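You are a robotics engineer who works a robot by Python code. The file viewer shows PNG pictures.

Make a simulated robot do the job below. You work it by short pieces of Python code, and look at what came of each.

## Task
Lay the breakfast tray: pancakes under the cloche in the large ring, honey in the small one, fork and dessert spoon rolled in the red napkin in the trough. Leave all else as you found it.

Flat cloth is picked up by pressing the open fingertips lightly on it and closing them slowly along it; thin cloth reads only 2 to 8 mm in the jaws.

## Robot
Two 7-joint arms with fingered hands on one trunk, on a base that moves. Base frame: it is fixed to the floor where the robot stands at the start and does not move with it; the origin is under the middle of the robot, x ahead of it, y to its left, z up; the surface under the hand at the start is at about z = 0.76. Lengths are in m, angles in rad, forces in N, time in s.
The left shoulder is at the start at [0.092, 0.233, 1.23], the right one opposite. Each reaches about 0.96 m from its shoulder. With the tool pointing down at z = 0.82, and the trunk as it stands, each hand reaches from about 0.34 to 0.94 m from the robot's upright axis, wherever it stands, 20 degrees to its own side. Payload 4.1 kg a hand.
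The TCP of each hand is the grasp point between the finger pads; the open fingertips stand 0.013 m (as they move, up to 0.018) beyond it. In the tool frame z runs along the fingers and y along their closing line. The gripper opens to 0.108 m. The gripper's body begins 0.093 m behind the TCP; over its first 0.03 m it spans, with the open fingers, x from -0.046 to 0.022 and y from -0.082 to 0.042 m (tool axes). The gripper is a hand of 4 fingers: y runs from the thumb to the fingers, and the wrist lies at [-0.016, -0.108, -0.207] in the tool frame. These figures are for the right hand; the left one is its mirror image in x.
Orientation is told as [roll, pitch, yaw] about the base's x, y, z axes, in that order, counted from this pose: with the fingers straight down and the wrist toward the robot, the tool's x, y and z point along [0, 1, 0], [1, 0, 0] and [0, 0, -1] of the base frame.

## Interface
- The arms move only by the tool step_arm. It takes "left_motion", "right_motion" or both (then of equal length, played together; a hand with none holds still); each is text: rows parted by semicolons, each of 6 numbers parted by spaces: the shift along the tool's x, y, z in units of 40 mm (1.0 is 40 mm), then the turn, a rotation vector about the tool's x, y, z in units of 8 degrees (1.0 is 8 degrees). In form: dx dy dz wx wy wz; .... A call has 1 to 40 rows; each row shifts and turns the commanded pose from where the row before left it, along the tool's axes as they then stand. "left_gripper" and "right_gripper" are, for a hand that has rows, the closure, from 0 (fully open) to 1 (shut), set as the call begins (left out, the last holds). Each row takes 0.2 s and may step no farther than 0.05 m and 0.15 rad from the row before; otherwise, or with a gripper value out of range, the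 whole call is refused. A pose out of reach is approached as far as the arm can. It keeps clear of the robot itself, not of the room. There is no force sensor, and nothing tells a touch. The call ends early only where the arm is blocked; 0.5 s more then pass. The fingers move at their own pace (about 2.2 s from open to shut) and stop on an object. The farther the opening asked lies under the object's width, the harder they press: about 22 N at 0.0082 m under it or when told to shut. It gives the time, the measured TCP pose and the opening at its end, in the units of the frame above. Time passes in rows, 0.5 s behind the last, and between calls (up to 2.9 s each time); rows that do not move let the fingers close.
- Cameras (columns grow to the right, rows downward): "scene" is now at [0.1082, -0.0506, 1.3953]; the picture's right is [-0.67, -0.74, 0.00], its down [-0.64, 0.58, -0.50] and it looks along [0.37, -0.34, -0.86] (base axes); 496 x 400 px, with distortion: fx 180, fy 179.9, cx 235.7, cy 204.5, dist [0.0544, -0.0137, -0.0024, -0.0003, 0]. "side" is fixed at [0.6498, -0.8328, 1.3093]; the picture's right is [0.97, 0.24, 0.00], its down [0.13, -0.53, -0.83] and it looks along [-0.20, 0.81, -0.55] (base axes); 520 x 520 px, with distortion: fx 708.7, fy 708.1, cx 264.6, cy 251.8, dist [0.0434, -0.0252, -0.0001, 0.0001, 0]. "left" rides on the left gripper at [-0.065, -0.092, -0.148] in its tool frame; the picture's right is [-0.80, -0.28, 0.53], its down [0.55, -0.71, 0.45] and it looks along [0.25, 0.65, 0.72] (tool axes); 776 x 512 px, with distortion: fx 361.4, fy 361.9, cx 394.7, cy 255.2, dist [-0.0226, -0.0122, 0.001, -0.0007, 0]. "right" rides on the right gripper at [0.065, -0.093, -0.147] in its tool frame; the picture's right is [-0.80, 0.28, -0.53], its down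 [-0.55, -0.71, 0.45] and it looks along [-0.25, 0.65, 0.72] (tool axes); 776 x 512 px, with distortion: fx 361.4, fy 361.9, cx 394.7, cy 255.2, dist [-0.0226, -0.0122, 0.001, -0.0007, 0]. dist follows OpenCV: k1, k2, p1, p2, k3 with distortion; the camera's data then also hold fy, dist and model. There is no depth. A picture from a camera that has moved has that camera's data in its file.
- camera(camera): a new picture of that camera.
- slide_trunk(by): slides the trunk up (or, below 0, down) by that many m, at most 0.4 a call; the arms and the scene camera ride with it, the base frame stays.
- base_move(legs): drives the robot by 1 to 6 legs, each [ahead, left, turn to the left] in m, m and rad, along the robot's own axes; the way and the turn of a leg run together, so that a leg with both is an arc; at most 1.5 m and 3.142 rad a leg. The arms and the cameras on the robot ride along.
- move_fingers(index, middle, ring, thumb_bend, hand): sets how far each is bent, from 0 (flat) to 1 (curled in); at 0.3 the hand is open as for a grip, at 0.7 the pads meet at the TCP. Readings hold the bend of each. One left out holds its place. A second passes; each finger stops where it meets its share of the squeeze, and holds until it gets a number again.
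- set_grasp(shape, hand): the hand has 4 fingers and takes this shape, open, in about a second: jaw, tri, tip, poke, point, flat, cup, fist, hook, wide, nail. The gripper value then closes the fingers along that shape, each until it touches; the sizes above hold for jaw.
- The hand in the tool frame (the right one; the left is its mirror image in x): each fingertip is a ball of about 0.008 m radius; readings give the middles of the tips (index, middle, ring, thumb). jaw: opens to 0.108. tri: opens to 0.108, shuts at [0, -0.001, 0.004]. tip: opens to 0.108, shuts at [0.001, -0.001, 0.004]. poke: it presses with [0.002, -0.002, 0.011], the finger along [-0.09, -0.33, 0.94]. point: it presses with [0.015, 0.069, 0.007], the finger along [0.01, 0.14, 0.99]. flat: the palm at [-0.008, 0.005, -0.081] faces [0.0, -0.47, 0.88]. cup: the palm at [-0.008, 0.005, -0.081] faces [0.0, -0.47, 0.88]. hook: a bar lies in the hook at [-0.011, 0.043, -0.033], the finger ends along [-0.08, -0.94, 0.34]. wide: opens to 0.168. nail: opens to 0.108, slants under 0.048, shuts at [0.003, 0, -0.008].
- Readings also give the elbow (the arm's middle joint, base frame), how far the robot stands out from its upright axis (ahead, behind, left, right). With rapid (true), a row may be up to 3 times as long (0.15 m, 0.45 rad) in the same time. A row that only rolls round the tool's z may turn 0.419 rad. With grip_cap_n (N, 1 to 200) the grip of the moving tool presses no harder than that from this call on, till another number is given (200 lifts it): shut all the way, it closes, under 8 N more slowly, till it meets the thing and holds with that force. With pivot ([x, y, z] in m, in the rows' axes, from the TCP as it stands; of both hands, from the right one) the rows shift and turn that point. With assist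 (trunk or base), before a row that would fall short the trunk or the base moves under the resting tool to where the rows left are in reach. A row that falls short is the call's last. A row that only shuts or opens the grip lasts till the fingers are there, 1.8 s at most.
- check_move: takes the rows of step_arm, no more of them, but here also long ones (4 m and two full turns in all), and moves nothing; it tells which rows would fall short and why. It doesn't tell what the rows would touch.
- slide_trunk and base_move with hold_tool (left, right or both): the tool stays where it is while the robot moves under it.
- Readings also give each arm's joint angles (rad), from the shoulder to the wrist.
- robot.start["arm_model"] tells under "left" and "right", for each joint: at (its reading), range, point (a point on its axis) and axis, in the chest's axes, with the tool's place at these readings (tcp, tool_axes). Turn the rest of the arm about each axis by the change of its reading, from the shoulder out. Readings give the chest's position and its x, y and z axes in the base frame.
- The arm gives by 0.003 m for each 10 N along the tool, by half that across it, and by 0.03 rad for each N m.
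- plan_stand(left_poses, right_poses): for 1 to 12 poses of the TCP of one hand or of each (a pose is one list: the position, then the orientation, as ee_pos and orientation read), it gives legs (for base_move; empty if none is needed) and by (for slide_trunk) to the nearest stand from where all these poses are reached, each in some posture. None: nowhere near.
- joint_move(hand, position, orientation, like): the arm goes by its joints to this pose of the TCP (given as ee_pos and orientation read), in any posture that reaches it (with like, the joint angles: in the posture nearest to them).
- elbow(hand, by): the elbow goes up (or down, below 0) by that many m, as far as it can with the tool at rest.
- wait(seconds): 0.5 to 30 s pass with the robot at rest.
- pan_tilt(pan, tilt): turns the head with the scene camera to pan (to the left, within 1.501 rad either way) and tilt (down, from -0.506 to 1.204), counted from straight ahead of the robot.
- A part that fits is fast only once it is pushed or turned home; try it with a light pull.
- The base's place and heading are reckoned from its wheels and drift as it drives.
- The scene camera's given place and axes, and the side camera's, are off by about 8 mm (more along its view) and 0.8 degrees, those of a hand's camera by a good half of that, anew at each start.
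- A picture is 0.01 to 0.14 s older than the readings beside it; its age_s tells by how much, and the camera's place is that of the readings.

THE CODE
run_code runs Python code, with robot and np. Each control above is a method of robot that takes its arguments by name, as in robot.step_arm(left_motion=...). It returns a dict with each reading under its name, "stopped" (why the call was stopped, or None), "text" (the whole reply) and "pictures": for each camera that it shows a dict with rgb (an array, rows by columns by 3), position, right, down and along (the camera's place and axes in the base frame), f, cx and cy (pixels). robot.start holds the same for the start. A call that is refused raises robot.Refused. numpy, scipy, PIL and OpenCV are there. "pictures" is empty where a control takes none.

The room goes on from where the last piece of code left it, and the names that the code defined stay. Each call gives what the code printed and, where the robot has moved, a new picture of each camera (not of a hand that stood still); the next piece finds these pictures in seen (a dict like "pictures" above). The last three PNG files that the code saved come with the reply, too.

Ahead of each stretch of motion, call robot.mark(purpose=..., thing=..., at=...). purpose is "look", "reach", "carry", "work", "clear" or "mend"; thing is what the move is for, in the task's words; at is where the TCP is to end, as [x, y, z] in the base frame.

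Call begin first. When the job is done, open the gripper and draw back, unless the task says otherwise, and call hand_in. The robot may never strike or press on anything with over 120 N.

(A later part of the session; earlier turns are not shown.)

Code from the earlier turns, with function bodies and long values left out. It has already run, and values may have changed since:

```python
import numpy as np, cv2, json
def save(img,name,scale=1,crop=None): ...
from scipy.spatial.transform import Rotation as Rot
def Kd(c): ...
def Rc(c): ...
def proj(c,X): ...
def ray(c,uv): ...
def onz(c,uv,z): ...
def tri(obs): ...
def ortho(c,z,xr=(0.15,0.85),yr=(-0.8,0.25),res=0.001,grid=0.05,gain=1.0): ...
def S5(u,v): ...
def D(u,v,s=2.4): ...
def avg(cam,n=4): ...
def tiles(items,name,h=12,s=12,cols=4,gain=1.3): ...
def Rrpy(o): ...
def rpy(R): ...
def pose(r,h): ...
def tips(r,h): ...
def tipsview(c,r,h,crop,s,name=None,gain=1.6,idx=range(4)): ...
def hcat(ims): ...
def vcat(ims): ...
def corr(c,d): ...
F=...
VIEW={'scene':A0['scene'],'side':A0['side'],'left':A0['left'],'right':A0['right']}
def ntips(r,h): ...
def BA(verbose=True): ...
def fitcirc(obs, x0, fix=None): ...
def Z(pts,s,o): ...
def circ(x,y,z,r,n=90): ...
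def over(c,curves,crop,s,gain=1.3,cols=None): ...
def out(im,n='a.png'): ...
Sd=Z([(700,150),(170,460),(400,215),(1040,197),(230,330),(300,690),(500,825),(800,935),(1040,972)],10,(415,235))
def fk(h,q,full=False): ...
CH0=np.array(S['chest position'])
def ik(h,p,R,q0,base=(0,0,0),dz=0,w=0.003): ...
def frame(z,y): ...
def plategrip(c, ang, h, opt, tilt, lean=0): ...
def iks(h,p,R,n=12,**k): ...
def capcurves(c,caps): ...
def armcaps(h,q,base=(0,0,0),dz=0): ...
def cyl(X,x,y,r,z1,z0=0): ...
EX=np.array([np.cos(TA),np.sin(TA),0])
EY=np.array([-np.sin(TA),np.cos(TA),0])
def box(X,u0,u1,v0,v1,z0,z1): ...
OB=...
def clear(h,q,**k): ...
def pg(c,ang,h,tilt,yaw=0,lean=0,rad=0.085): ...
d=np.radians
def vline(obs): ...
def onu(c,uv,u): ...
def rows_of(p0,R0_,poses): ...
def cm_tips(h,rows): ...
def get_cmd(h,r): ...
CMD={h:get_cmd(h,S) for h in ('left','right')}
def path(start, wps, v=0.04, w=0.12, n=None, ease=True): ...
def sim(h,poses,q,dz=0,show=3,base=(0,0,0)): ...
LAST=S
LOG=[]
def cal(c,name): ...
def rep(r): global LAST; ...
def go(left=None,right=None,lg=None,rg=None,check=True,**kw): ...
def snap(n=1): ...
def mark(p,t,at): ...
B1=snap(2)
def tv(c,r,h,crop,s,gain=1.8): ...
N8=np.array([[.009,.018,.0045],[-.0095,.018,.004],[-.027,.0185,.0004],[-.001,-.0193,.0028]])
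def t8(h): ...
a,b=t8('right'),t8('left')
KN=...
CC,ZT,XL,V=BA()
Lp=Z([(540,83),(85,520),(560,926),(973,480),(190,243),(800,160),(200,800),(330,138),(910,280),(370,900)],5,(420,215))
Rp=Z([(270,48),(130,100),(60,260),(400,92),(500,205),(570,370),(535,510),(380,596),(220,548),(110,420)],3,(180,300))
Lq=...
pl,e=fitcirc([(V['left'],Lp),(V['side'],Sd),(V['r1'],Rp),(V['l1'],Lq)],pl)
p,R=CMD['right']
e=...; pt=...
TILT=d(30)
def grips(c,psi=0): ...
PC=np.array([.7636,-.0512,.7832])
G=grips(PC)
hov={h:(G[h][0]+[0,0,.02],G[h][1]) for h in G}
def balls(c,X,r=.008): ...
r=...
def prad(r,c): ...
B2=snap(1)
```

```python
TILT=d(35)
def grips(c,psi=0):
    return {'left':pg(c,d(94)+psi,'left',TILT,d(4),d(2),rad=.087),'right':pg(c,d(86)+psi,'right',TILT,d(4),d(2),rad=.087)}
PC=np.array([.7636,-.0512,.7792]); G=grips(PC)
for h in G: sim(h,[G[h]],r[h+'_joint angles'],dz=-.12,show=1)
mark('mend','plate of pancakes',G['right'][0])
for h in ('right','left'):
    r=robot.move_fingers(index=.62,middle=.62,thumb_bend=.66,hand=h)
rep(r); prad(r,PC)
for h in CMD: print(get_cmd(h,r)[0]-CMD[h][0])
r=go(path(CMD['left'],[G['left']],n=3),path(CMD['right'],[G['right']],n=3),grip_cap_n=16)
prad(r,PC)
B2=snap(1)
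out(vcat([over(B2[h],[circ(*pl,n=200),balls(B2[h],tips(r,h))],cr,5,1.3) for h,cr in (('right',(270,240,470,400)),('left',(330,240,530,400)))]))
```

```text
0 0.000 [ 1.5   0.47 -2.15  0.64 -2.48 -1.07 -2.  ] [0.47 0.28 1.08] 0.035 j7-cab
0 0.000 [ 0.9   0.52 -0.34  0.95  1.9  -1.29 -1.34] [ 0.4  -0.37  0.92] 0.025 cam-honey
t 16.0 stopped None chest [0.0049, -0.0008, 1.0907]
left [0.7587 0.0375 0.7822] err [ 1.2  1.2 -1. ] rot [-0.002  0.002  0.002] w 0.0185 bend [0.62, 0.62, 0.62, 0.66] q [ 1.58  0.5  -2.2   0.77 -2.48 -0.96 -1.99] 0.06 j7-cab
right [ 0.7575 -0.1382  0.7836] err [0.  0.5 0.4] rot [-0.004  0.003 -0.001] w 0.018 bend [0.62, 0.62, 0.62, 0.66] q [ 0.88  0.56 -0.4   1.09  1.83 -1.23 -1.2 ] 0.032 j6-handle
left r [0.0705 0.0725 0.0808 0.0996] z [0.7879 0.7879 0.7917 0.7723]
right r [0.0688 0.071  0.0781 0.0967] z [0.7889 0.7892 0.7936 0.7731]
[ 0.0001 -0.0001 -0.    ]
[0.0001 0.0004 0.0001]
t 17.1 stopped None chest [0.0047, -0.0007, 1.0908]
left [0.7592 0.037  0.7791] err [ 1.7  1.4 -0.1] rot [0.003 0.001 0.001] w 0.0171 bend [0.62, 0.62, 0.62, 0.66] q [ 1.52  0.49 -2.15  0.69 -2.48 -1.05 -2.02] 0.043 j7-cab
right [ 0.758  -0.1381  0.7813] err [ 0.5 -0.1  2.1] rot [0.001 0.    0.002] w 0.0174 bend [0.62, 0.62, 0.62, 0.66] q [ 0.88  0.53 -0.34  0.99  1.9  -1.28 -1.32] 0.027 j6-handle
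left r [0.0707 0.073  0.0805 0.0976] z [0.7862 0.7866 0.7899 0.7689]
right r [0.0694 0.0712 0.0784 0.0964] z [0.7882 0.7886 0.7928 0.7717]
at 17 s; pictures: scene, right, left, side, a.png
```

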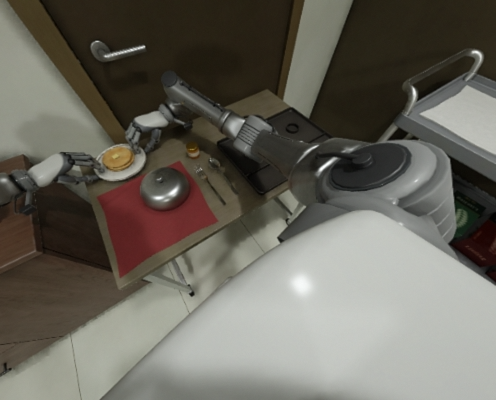

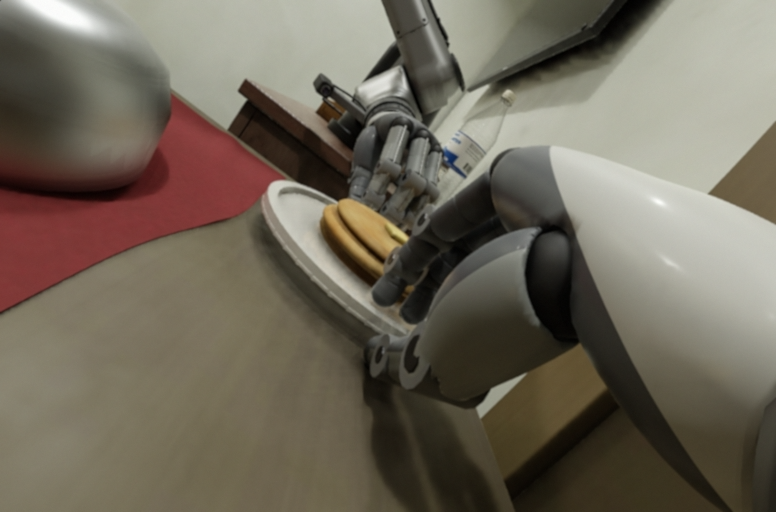

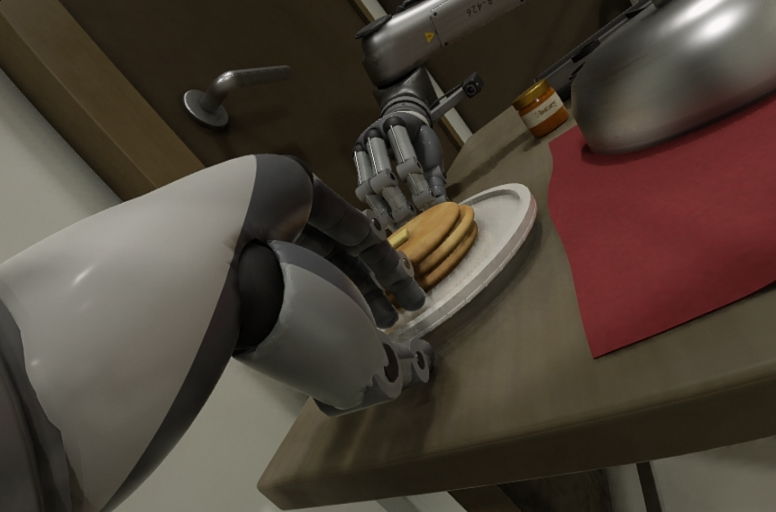

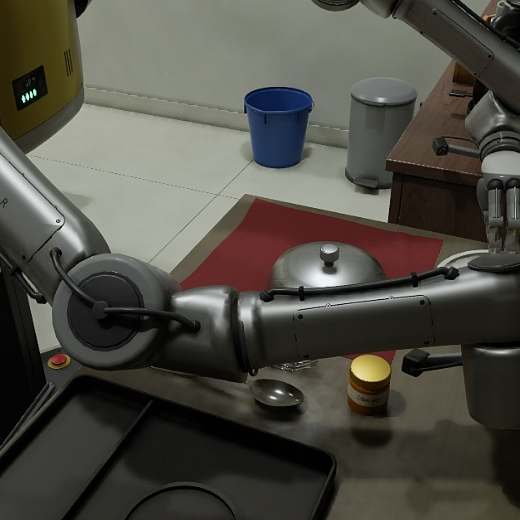

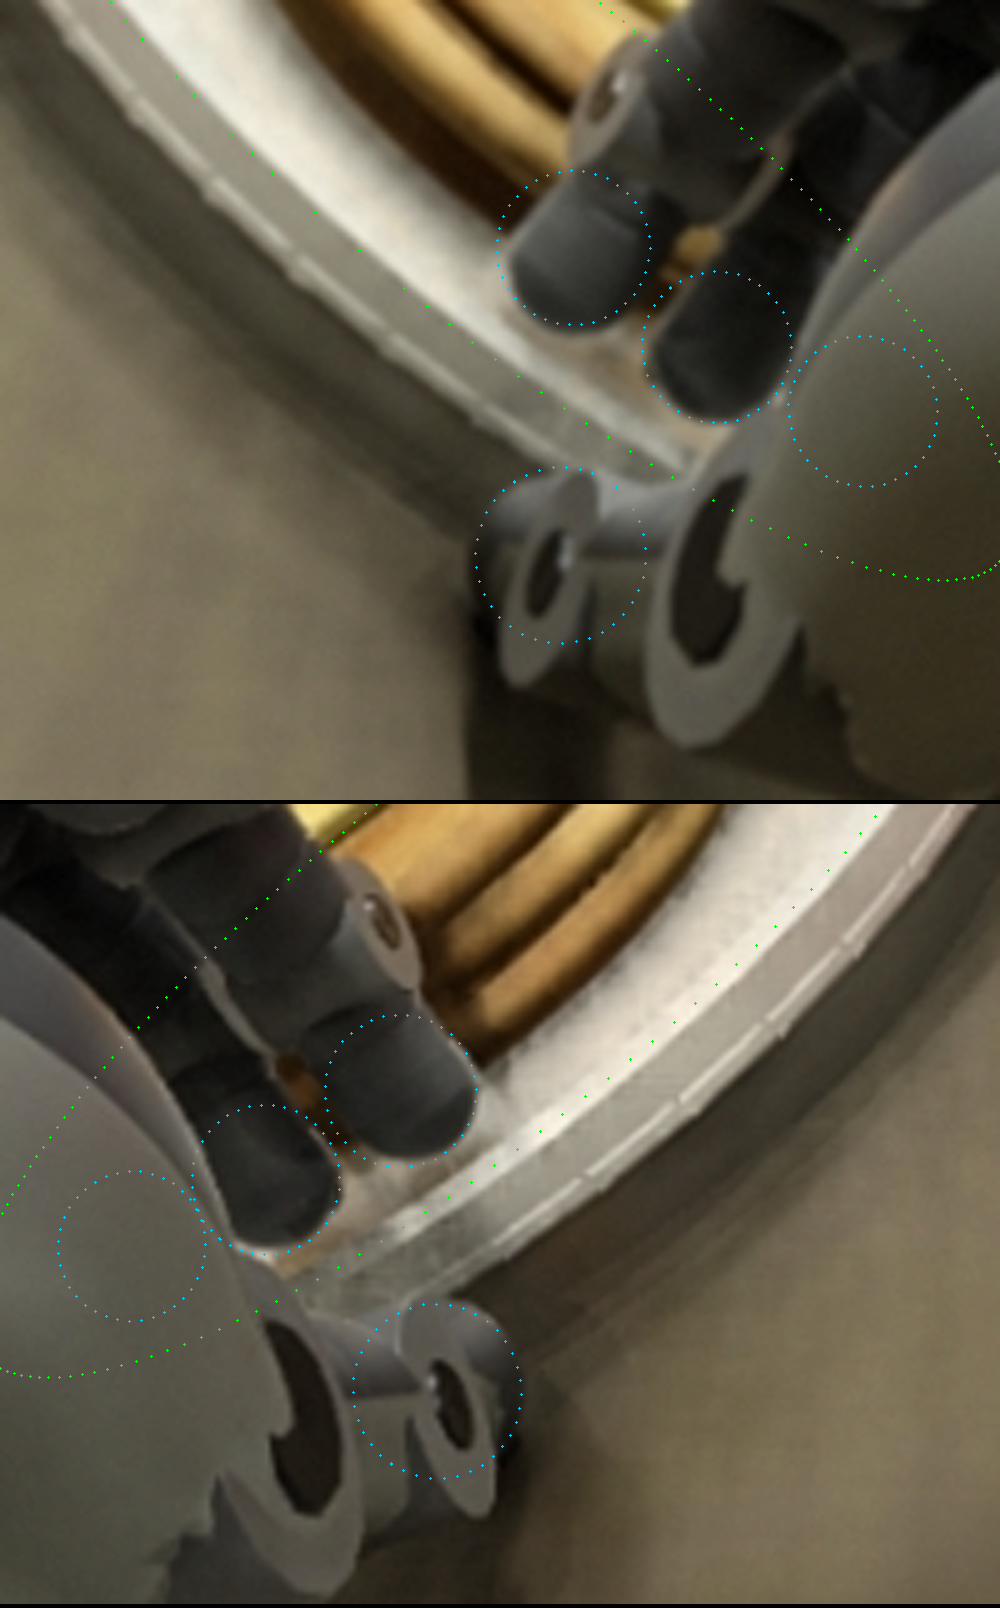

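```python
RAD=.0845
def grips(c,psi=0):
    return {'left':pg(c,d(94)+psi,'left',TILT,d(4),d(2),rad=RAD),'right':pg(c,d(86)+psi,'right',TILT,d(4),d(2),rad=RAD)}
G=grips(PC)
r=go([G['left']],[G['right']]); prad(r,PC)
for h in ('right','left'):
    r=robot.move_fingers(index=.71,middle=.71,hand=h)
rep(r); prad(r,PC)
B2=snap(1)
out(vcat([over(B2[h],[circ(*pl,n=200),balls(B2[h],tips(r,h))],cr,4,1.3) for h,cr in (('right',(250,170,470,400)),('left',(330,170,550,400)))]))
```

```text
t 17.8 stopped None chest [0.0046, -0.0006, 1.09]
left [0.7572 0.0346 0.7825] err [-0.5  1.5  3.3] rot [0.005 0.001 0.001] w 0.0192 bend [0.62, 0.62, 0.62, 0.65] q [ 1.52  0.49 -2.15  0.69 -2.48 -1.04 -2.02] 0.044 j7-cab
right [ 0.7577 -0.136   0.7798] err [-0.  -0.5  0.6] rot [-0.001  0.002  0.004] w 0.0171 bend [0.62, 0.62, 0.62, 0.66] q [ 0.88  0.53 -0.35  1.    1.9  -1.28 -1.31] 0.028 j6-handle
left r [0.0686 0.0704 0.0776 0.0972] z [0.7896 0.79   0.7932 0.772 ]
right r [0.0674 0.0691 0.0762 0.0944] z [0.7867 0.787  0.7912 0.7702]
t 20.4 stopped None chest [0.0036, -0.0006, 1.0908]
left [0.7564 0.0308 0.7832] err [-1.3 -2.3  4. ] rot [-0.001  0.002  0.001] w 0.0095 bend [0.7, 0.68, 0.62, 0.64] q [ 1.52  0.49 -2.15  0.69 -2.47 -1.05 -2.02] 0.045 j7-cab
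right [ 0.7572 -0.1352  0.7821] err [-0.5  0.3  2.9] rot [ 0.003 -0.002  0.002] w 0.0071 bend [0.7, 0.7, 0.62, 0.69] q [ 0.89  0.53 -0.34  1.    1.9  -1.28 -1.32] 0.027 j6-handle
left r [0.0754 0.0723 0.0738 0.0947] z [0.7828 0.785  0.794  0.7714]
right r [0.0765 0.0753 0.0754 0.0927] z [0.7833 0.7848 0.7937 0.7708]
at 20 s; pictures: scene, right, left, side, a.png
```

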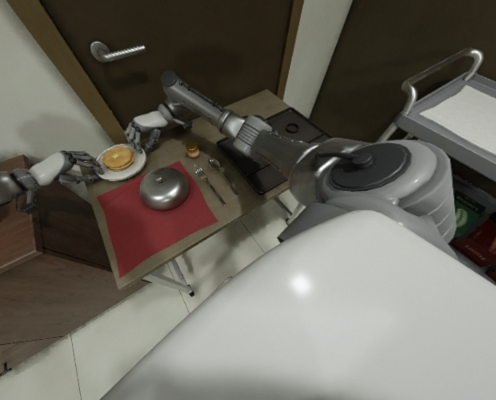

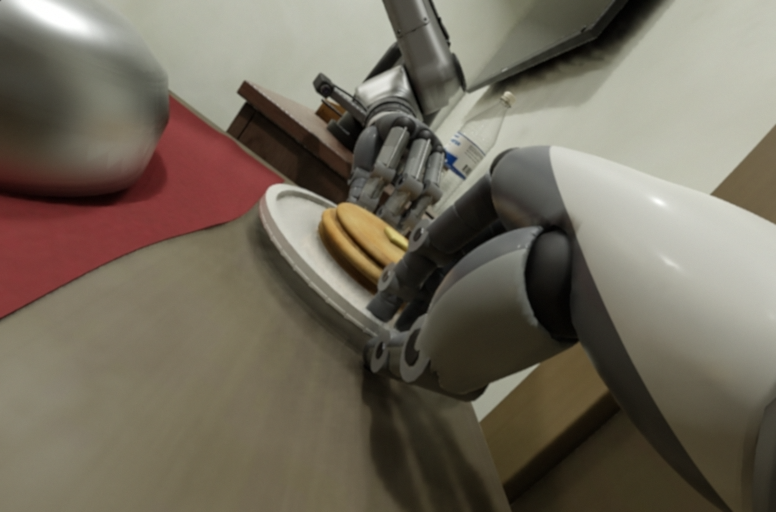

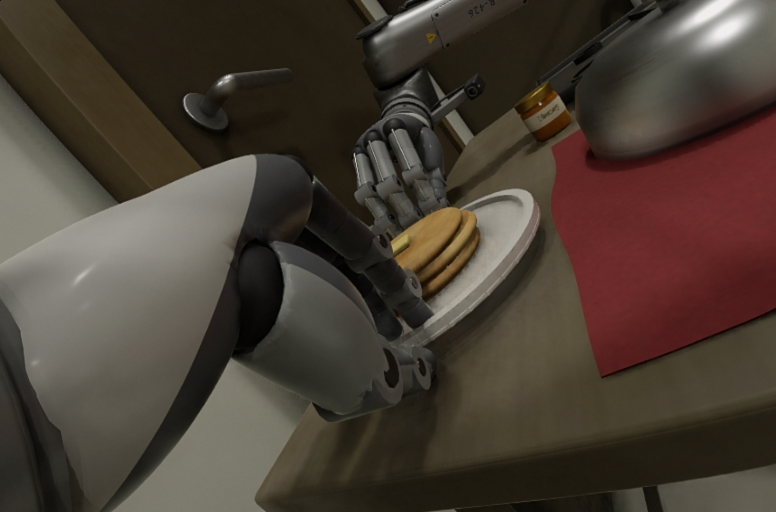

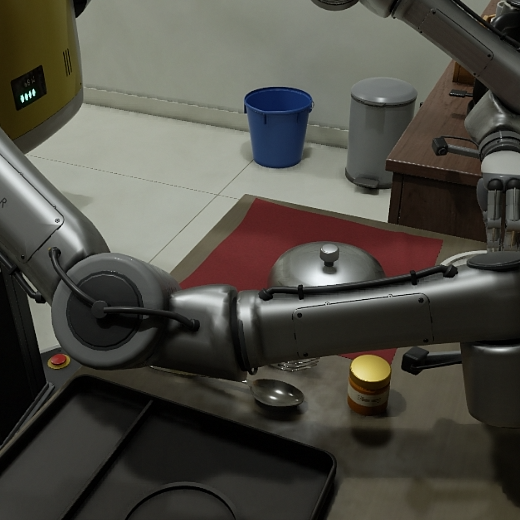

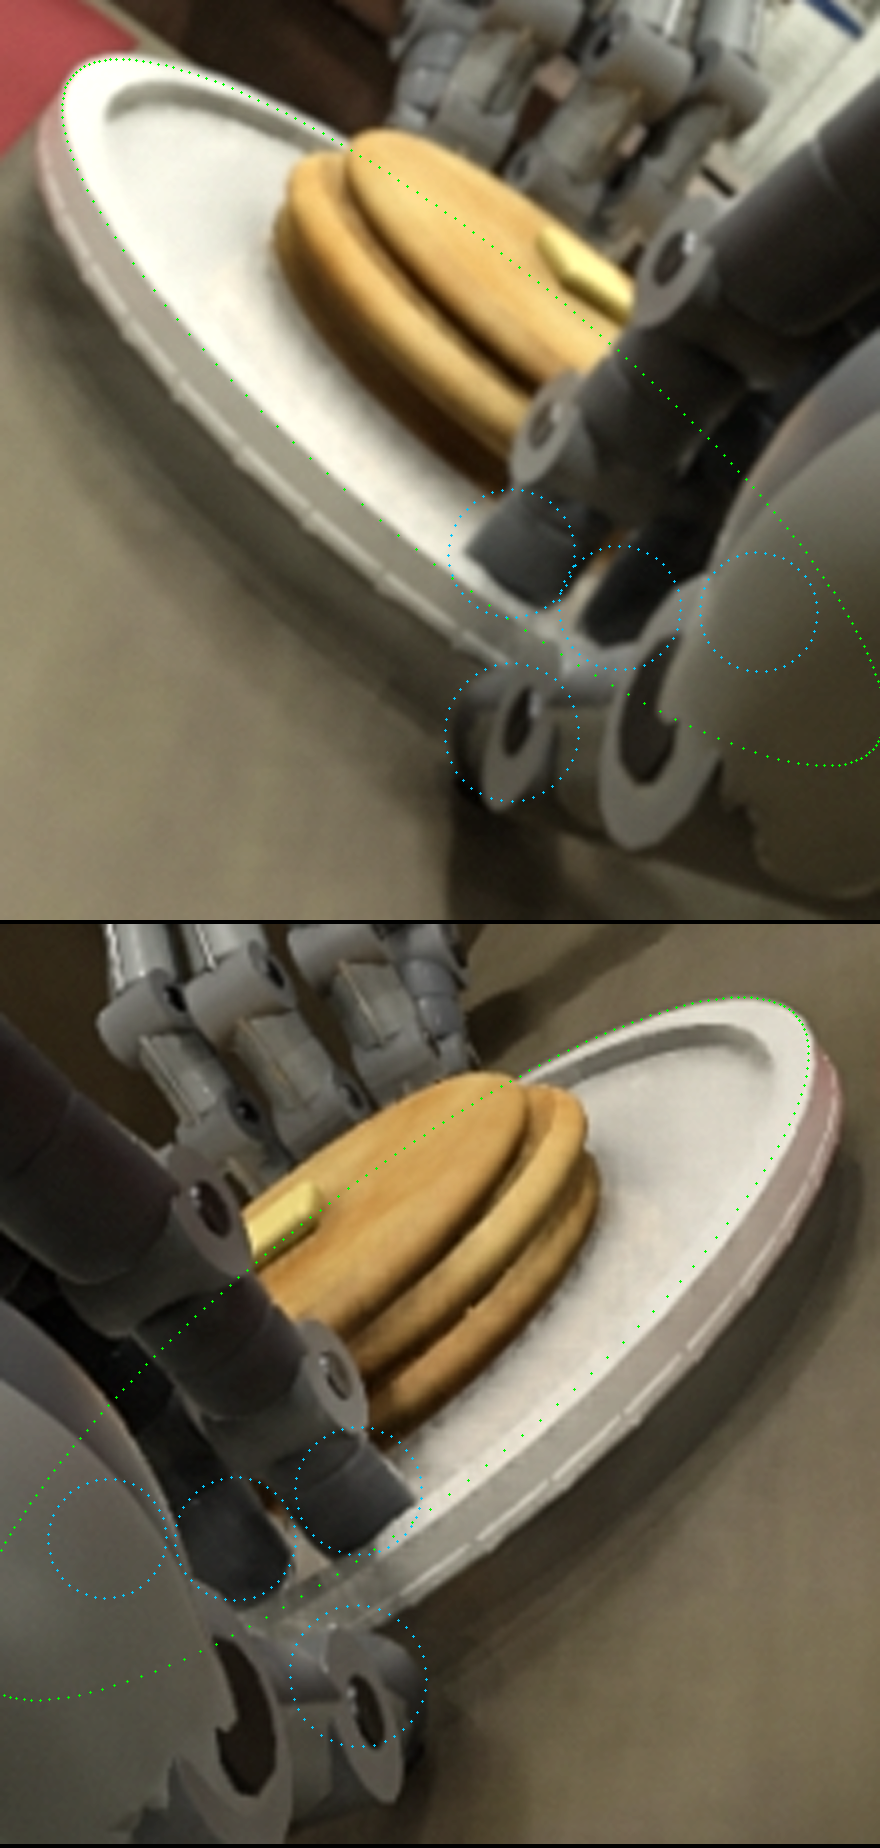

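```python
mark('carry','plate of pancakes',grips(np.array([.4823,-.4816,.783]),d(-15))['right'][0])
seq=[grips(PC+[0,0,z]) for z in (.002,.005,.009,.014,.02,.025)]
r=go([g['left'] for g in seq],[g['right'] for g in seq]); prad(r,PC)
B2=snap(1); plz=pl+[0,0,.025,0]
out(vcat([over(B2[h],[circ(*plz,n=200),balls(B2[h],tips(r,h))],cr,4,1.3) for h,cr in (('right',(250,170,470,400)),('left',(330,170,550,400)))]))
```

```text
t 22.1 stopped None chest [0.0059, -0.0014, 1.0903]
left [0.7563 0.0331 0.8054] err [-1.4  0.   1.2] rot [ 0.003  0.003 -0.001] w 0.0009 bend [0.73, 0.68, 0.62, 0.66] q [ 1.57  0.53 -2.15  0.76 -2.47 -1.02 -2.02] 0.067 j7-cab
right [ 0.7577 -0.1367  0.8058] err [-0.  -1.2  1.6] rot [-0.     0.002  0.003] w 0.0041 bend [0.71, 0.72, 0.62, 0.67] q [ 0.89  0.55 -0.34  1.06  1.9  -1.28 -1.25] 0.025 j6-handle
left r [0.0848 0.0746 0.0759 0.0936] z [0.8038 0.8071 0.8161 0.7952]
right r [0.0801 0.0852 0.0769 0.0942] z [0.8054 0.8066 0.8173 0.7957]
at 22 s; pictures: scene, right, left, side, a.png
```

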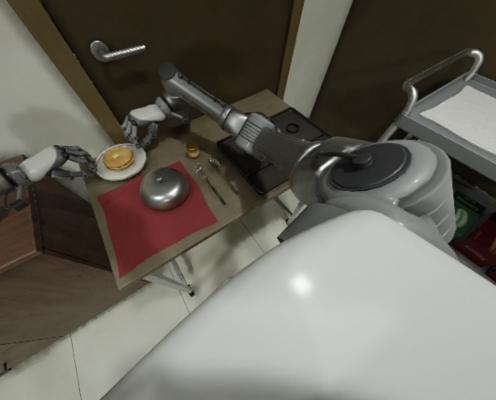

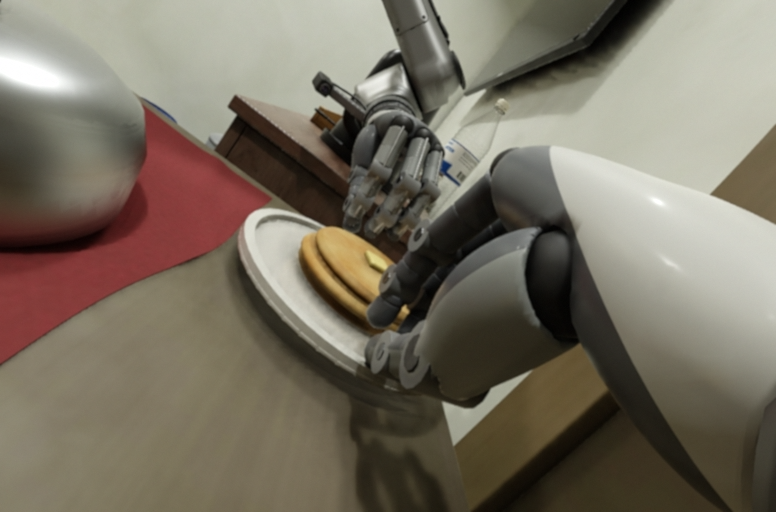

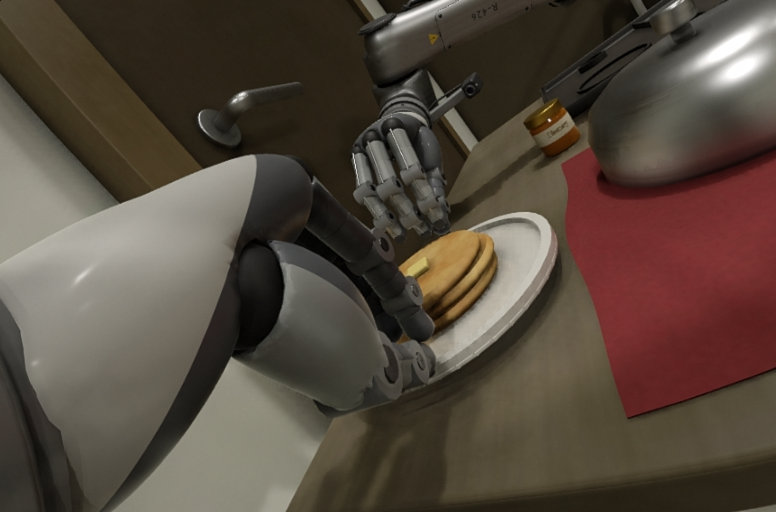

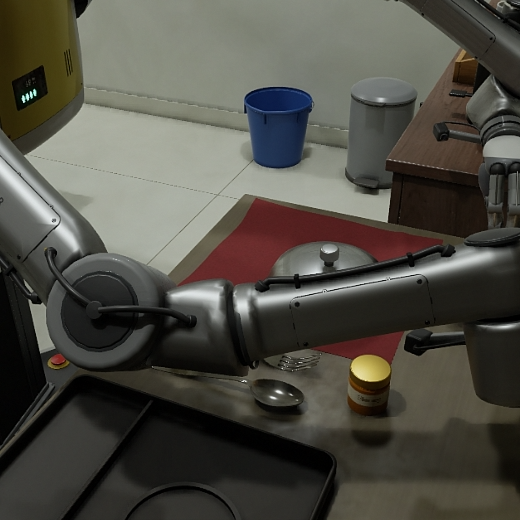

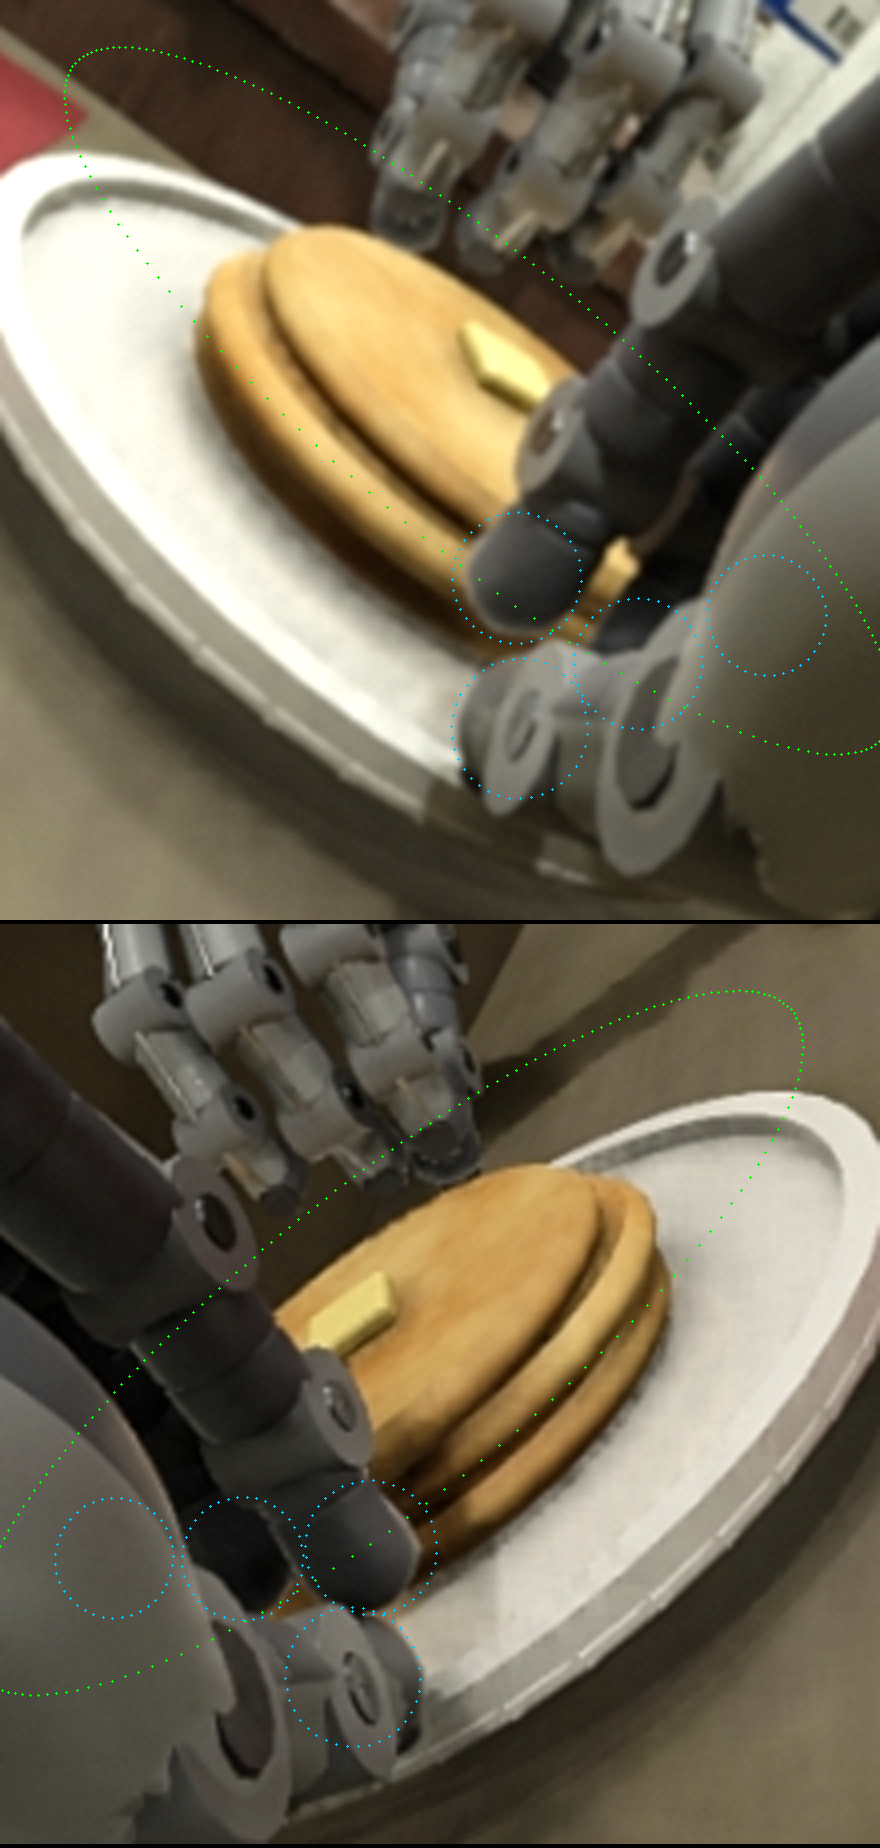

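```python
out(vcat([over(B2[h],[circ(*pl,n=200),circ(pl[0],pl[1],pl[2]-.007,pl[3],n=200),circ(pl[0],pl[1],.7765,.0816,n=200),circ(pl[0],pl[1],.772,.05,n=100)],cr,5,1.15) for h,cr in (('right',(230,195,450,400)),('left',(360,195,580,400)))]))
print(LAST['left_fingertips'],LAST['right_fingertips'])
for r_ in LOG[-7:]: print(r_['t'],r_['left_bend'],np.array(r_['left_fingertips'])[[0,3]].ravel(),r_['right_bend'],np.array(r_['right_fingertips'])[[0,3]].ravel())
```

```text
[[-0.0083, -0.0009, 0.001], [0.0106, 0.0102, 0.0054], [0.0266, 0.018, 0.0005], [0.0006, -0.0132, 0.0033]] [[0.0078, 0.0044, 0.0032], [-0.0105, 0.0018, 0.0007], [-0.0267, 0.0189, 0.0003], [0.0005, -0.0128, 0.0034]]
10.2 [0.62, 0.62, 0.62, 0.62] [-0.0094  0.0184  0.0049  0.0012 -0.0196  0.0031] [0.62, 0.62, 0.62, 0.62] [ 0.0092  0.0177  0.0045 -0.0009 -0.0188  0.003 ]
12.7 [0.72, 0.72, 0.62, 0.7] [-0.008   0.0041  0.0007  0.0002 -0.0114  0.0045] [0.72, 0.71, 0.62, 0.71] [ 0.0077  0.0004  0.0014  0.0006 -0.0071  0.0026]
16.0 [0.62, 0.62, 0.62, 0.66] [-0.0077  0.0184  0.0038 -0.0004 -0.0143  0.0031] [0.62, 0.62, 0.62, 0.66] [ 0.0098  0.0185  0.0041  0.0002 -0.0135  0.0044]
17.1 [0.62, 0.62, 0.62, 0.66] [-0.0077  0.0184  0.0038 -0.0004 -0.0135  0.003 ] [0.62, 0.62, 0.62, 0.66] [ 0.0098  0.0185  0.0041  0.0001 -0.0132  0.0025]
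17.8 [0.62, 0.62, 0.62, 0.65] [-0.0077  0.0184  0.0038  0.0005 -0.0151  0.0023] [0.62, 0.62, 0.62, 0.66] [ 0.0098  0.0185  0.0041  0.0001 -0.0132  0.0025]
20.4 [0.7, 0.68, 0.62, 0.64] [-0.0084  0.0056  0.0041 -0.0004 -0.0169  0.0025] [0.7, 0.7, 0.62, 0.69] [ 0.0087  0.0071  0.0032 -0.0002 -0.0134  0.0044]
22.1 [0.73, 0.68, 0.62, 0.66] [-0.0083 -0.0009  0.001   0.0006 -0.0132  0.0033] [0.71, 0.72, 0.62, 0.67] [ 0.0078  0.0044  0.0032  0.0005 -0.0128  0.0034]
at 22 s; pictures: none, as the robot has not moved
```

View /workdir/runs/start0/a.png

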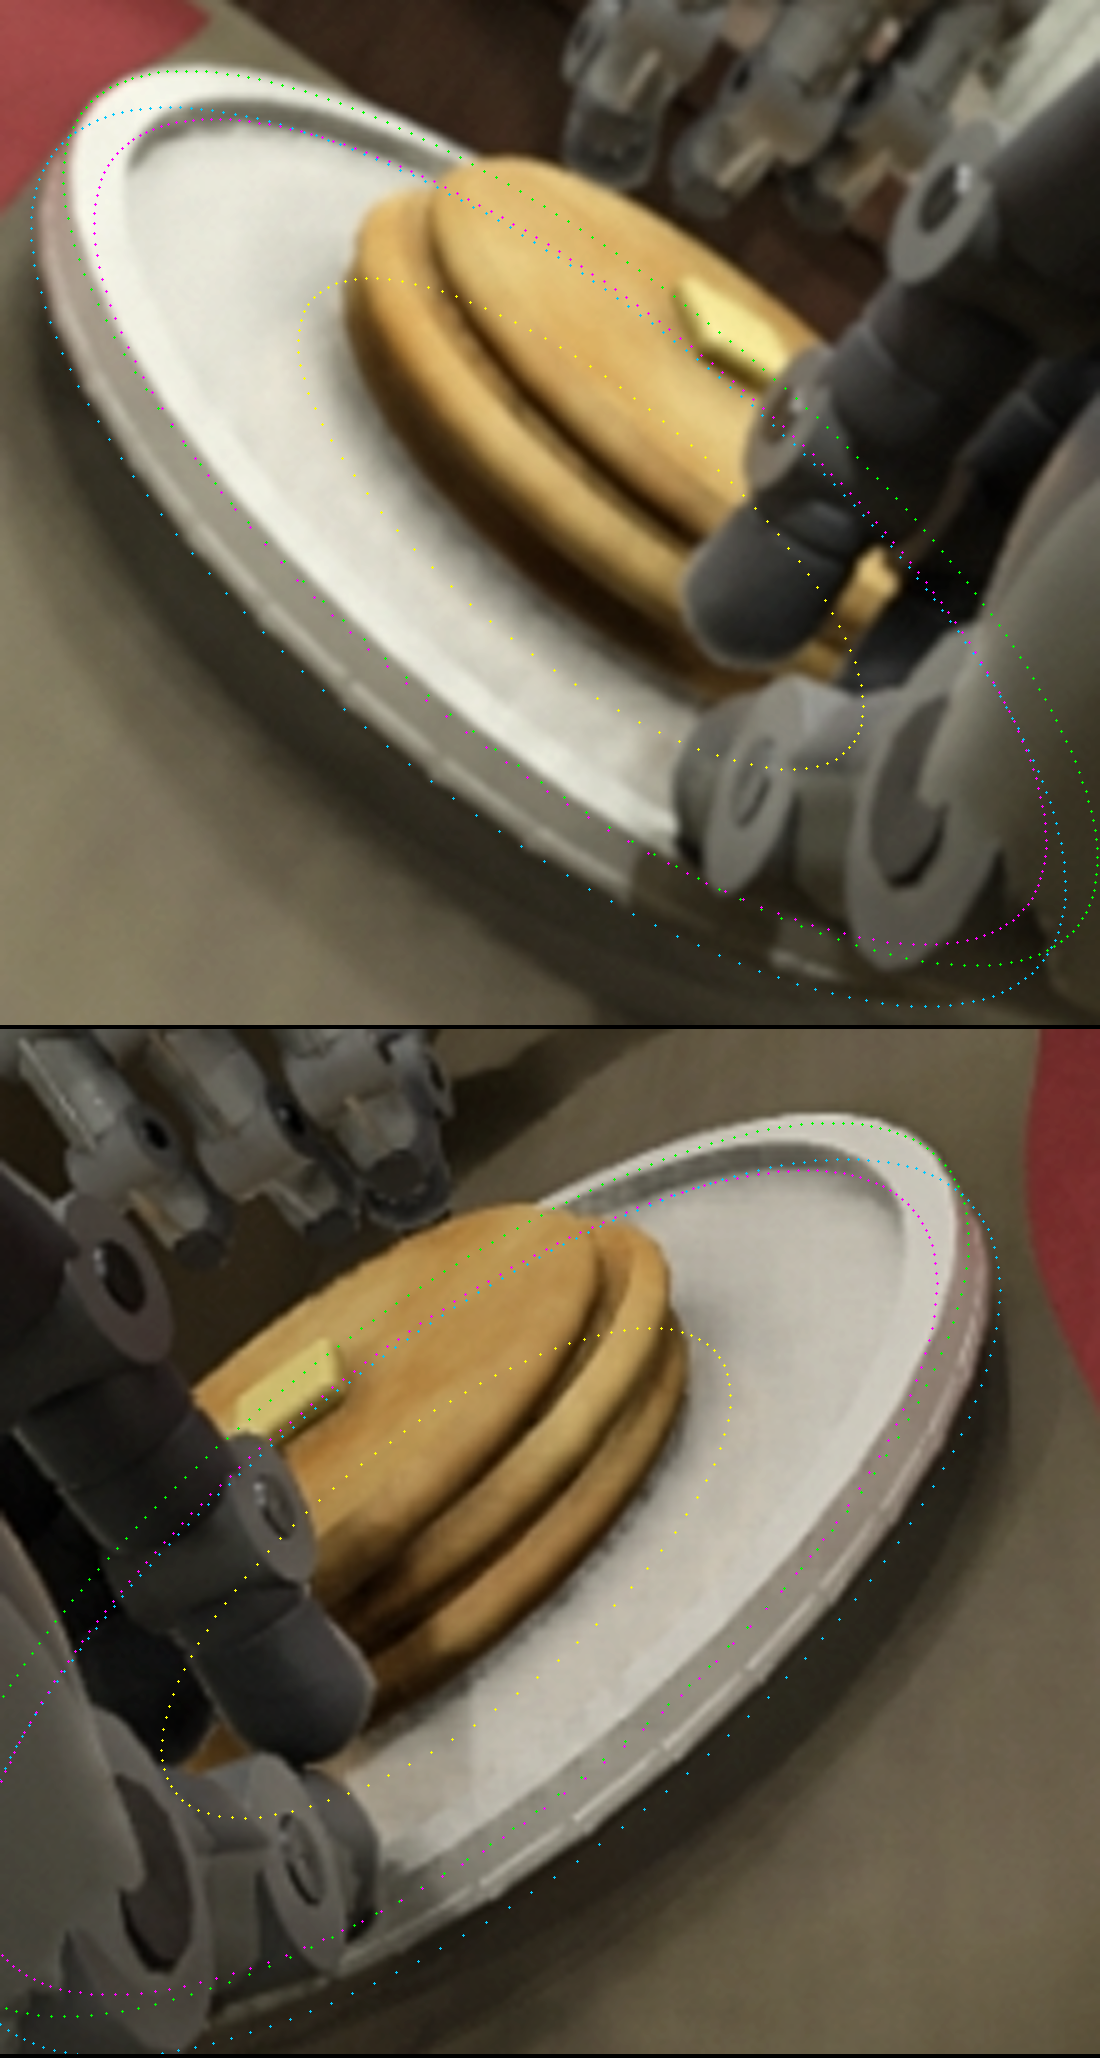

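```python
def edgefit(views,x0,span=2.5,arcs=None,fix=None,it=3,sign=0):
    # refine circle on strongest gradient along normals. views: list of (cam,(a0,a1) list)
    x=np.array(x0,float)
    for k in range(it):
        obs=[]
        for c,arcs in views:
            g=cv2.GaussianBlur(c['rgb'].astype(np.float32).mean(2),(0,0),.6); pts=[]
            for a0,a1 in arcs:
                for t in np.radians(np.arange(a0,a1,3.)):
                    X=np.array([[x[0]+x[3]*np.cos(t+e),x[1]+x[3]*np.sin(t+e),x[2]] for e in(0,.01)]); u=proj(c,X)
                    tn=u[1]-u[0];tn/=np.linalg.norm(tn); n=np.array([tn[1],-tn[0]])
                    if n@(u[0]-proj(c,x[:3])[0])<0:n=-n
                    s=np.arange(-span,span+.01,.1); q=(u[0]+np.outer(s,n)).astype(np.float32)
                    v=sum(cv2.remap(g,q[None,:,0]+np.float32(e*tn[0]),q[None,:,1]+np.float32(e*tn[1]),cv2.INTER_CUBIC)[0] for e in(-1,0,1))
                    gr=np.convolve(np.gradient(v),np.ones(5)/5,'same'); gr=np.abs(gr) if sign==0 else gr*sign; i=np.argmax(gr)
                    if 1<i<len(s)-2: pts.append(q[i])
            if pts: obs.append((c,np.array(pts)))
        def res(x):
            r=[]
            for c,uv in obs:
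                Cc=proj(c,circ(*x,n=1500)); r+=list(np.min(np.linalg.norm(uv[:,None]-Cc[None],axis=2),1))
            return r
        x,e=fitcirc(obs,x,fix)
    return x,e,sum(len(o[1]) for o in obs)
top,e,n=edgefit([(B2['right'],[(100,255)]),(B2['left'],[(105,255)])],[.765,-.0512,.7808,.0875],sign=-1);print(top,e,n)
lowR=Z([(38,220),(60,350),(130,470),(265,620),(400,740),(530,840),(625,900),(780,970)],5,(230,195))
lowL=Z(np.array([(987,1300),(965,1400),(895,1520),(830,1600),(760,1680),(670,1760),(580,1827),(480,1895),(380,1955)])-[0,1029],5,(360,195))
low,e=fitcirc([(B2['right'],lowR),(B2['left'],lowL)],top,{0:top[0],1:top[1]});print(low,e)
print(edgefit([(V['r1'],[(20,330)]),(V['l1'],[(30,340)]),(V['left'],[(0,360)])],pl,sign=-1))
out(hcat([over(B2[h],[circ(*top,n=200),circ(*low,n=200)],cr,4,1.15) for h,cr in (('right',(230,195,450,400)),('left',(360,195,580,400)))]))
```

```text
[ 0.7647 -0.0526  0.7821  0.0887] 1.31 102
[ 0.7647 -0.0526  0.7764  0.0902] 0.78
(array([ 0.763 , -0.0513,  0.7816,  0.0882]), np.float64(0.57), 326)
at 22 s; pictures: a.png
```

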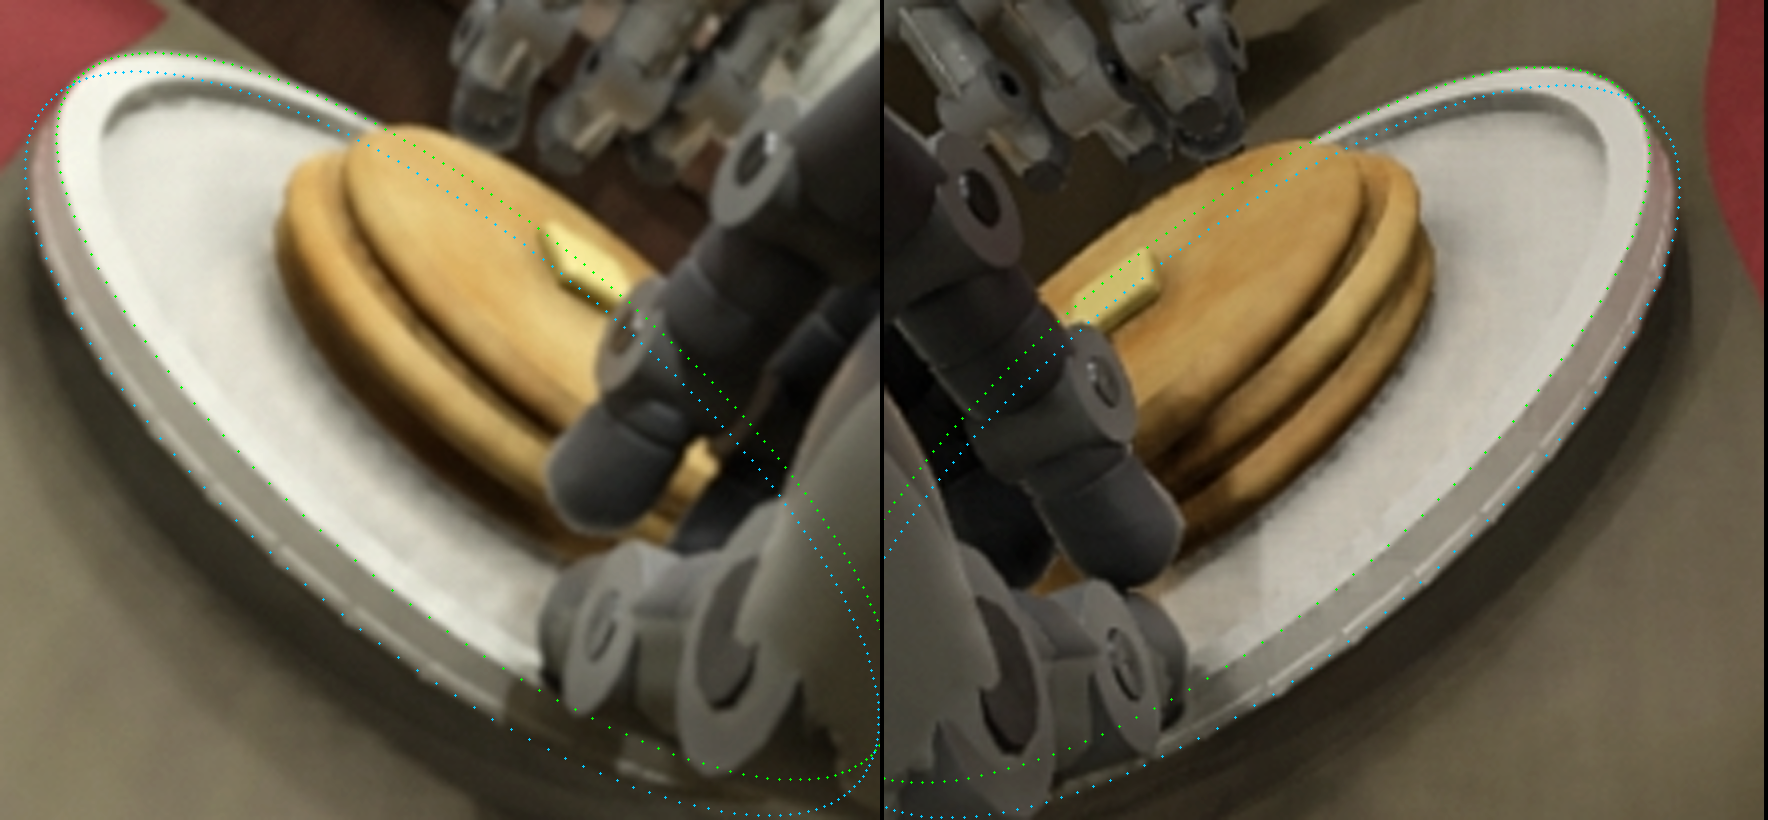

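```python
print('tip',tri([(B2['left'],np.array([301,90.])),(B2['scene'],np.array([144.5,47.5]))]))
print('rose',tri([(B2['left'],np.array([219,128.])),(B2['scene'],np.array([99.5,50]))]))
X,_=tri([(B2['left'],np.array([301,90.])),(B2['scene'],np.array([144.5,47.5]))]); print(X@EX,X@EY)
PC=np.array([.764,-.052,.7805])
def grips(c,psi=0,rad=.088):
    return {'left':pg(c,d(90)+psi,'left',TILT,d(4),d(2),rad=rad),'right':pg(c,d(90)+psi,'right',TILT,d(4),d(2),rad=rad)}
u=X@EX; OB['handle']=lambda Y,u=u,v=X@EY,z=X[2]:box(Y,u-.012,u+.08,v-.005,v+.15,z-.015,z+.015); OB['wall']=lambda Y,u=u:u+.03-Y@EX
G=grips(PC)
for h in G: sim(h,[G[h],grips(PC+[0,0,.05])[h]],LAST[h+'_joint angles'],dz=-.12,show=1)
```

```text
tip (array([ 0.8406, -0.3189,  1.0202]), [array([-1.3, -0.5]), array([0.5, 0.6])])
rose (array([ 0.9071, -0.2066,  1.0236]), [array([-1.3, -0.4]), array([0.5, 0.4])])
0.880476356777573 -0.18192347706480394
0 0.000 [ 1.45  0.39 -2.13  0.41 -2.56 -1.23 -1.92] [0.47 0.26 1.05] 0.036 j7-cab
1 0.000 [ 1.56  0.47 -2.15  0.59 -2.53 -1.17 -1.92] [0.47 0.28 1.1 ] 0.083 cam-cab
0 0.000 [ 1.    0.47 -0.32  0.73  1.9  -1.42 -1.47] [ 0.42 -0.34  0.95] 0.039 cam-honey
1 0.000 [ 0.99  0.52 -0.32  0.89  1.92 -1.4  -1.32] [ 0.42 -0.36  0.95] 0.04 j6-handle
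at 22 s; pictures: none, as the robot has not moved
```

```python
def grips(c,psi=0,rad=.088):
    return {'left':pg(c,d(90)+psi,'left',TILT,d(5),d(2),rad=rad),'right':pg(c,d(90)+psi,'right',TILT,d(4),d(2),rad=rad)}
def both(seq,**k): return go([g['left'] for g in seq],[g['right'] for g in seq],**k)
PC=np.array([.764,-.052,.7832])
mark('mend','plate of pancakes',grips(PC,rad=.0788)['right'][0])
r=both([grips(PC+[0,0,z],rad=.0858) for z in (.02,.016,.010,.004,.001,0)],lg=.84,rg=.84,grip_cap_n=200); prad(r,PC)
r=both([grips(PC+[0,0,z],rad=q) for z,q in ((0,.0845),(0,.083),(0,.0815),(.0005,.080),(.001,.0788),(.003,.0785),(.006,.0785))],lg=.9,rg=.9); prad(r,PC)
B2=snap(1)
top2,e,n=edgefit([(B2['right'],[(100,245)]),(B2['left'],[(115,255)])],top+[0,0,.004,0],sign=-1,span=4);print(top2,e,n)
out(hcat([over(B2[h],[circ(*top,n=200),balls(B2[h],tips(r,h))],cr,4,1.3) for h,cr in (('right',(250,170,470,400)),('left',(330,170,550,400)))]))
```

```text
t 24.5 stopped None chest [0.0059, -0.0013, 1.0904]
left [0.7639 0.0337 0.7832] err [-0.1 -0.1  0. ] rot [ 0.003 -0.001 -0.001] w 0.0166 bend [0.63, 0.64, 0.64, 0.64] q [ 1.5   0.44 -2.14  0.55 -2.52 -1.15 -1.97] 0.046 j7-cab
right [ 0.7642 -0.1364  0.7822] err [ 0.2  1.4 -1. ] rot [-0.001  0.001 -0.   ] w 0.0151 bend [0.63, 0.63, 0.64, 0.64] q [ 0.97  0.49 -0.32  0.81  1.91 -1.4  -1.42] 0.041 cam-honey
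left r [0.069  0.0716 0.0789 0.0978] z [0.7881 0.7906 0.7939 0.7704]
right r [0.0686 0.0709 0.0778 0.0966] z [0.7877 0.7885 0.7927 0.7704]
t 26.3 stopped None chest [0.0062, -0.0014, 1.09]
left [0.7648 0.0291 0.7884] err [ 0.8  2.6 -0.8] rot [ 0.005 -0.001 -0.   ] w 0.0108 bend [0.66, 0.66, 0.66, 0.67] q [ 1.51  0.44 -2.14  0.56 -2.52 -1.14 -1.96] 0.053 j6-cab
right [ 0.7644 -0.1322  0.7866] err [ 0.4 -1.7 -2.6] rot [-0.001  0.004  0.   ] w 0.0102 bend [0.66, 0.66, 0.66, 0.67] q [ 0.96  0.49 -0.33  0.85  1.9  -1.38 -1.39] 0.043 cam-honey
left r [0.0671 0.0694 0.0778 0.095 ] z [0.7929 0.7932 0.7977 0.7741]
right r [0.0668 0.0689 0.076  0.0926] z [0.7901 0.7914 0.7948 0.7714]
[ 0.7802 -0.0506  0.784   0.0981] 4.92 91
at 26 s; pictures: scene, right, left, side, a.png
```

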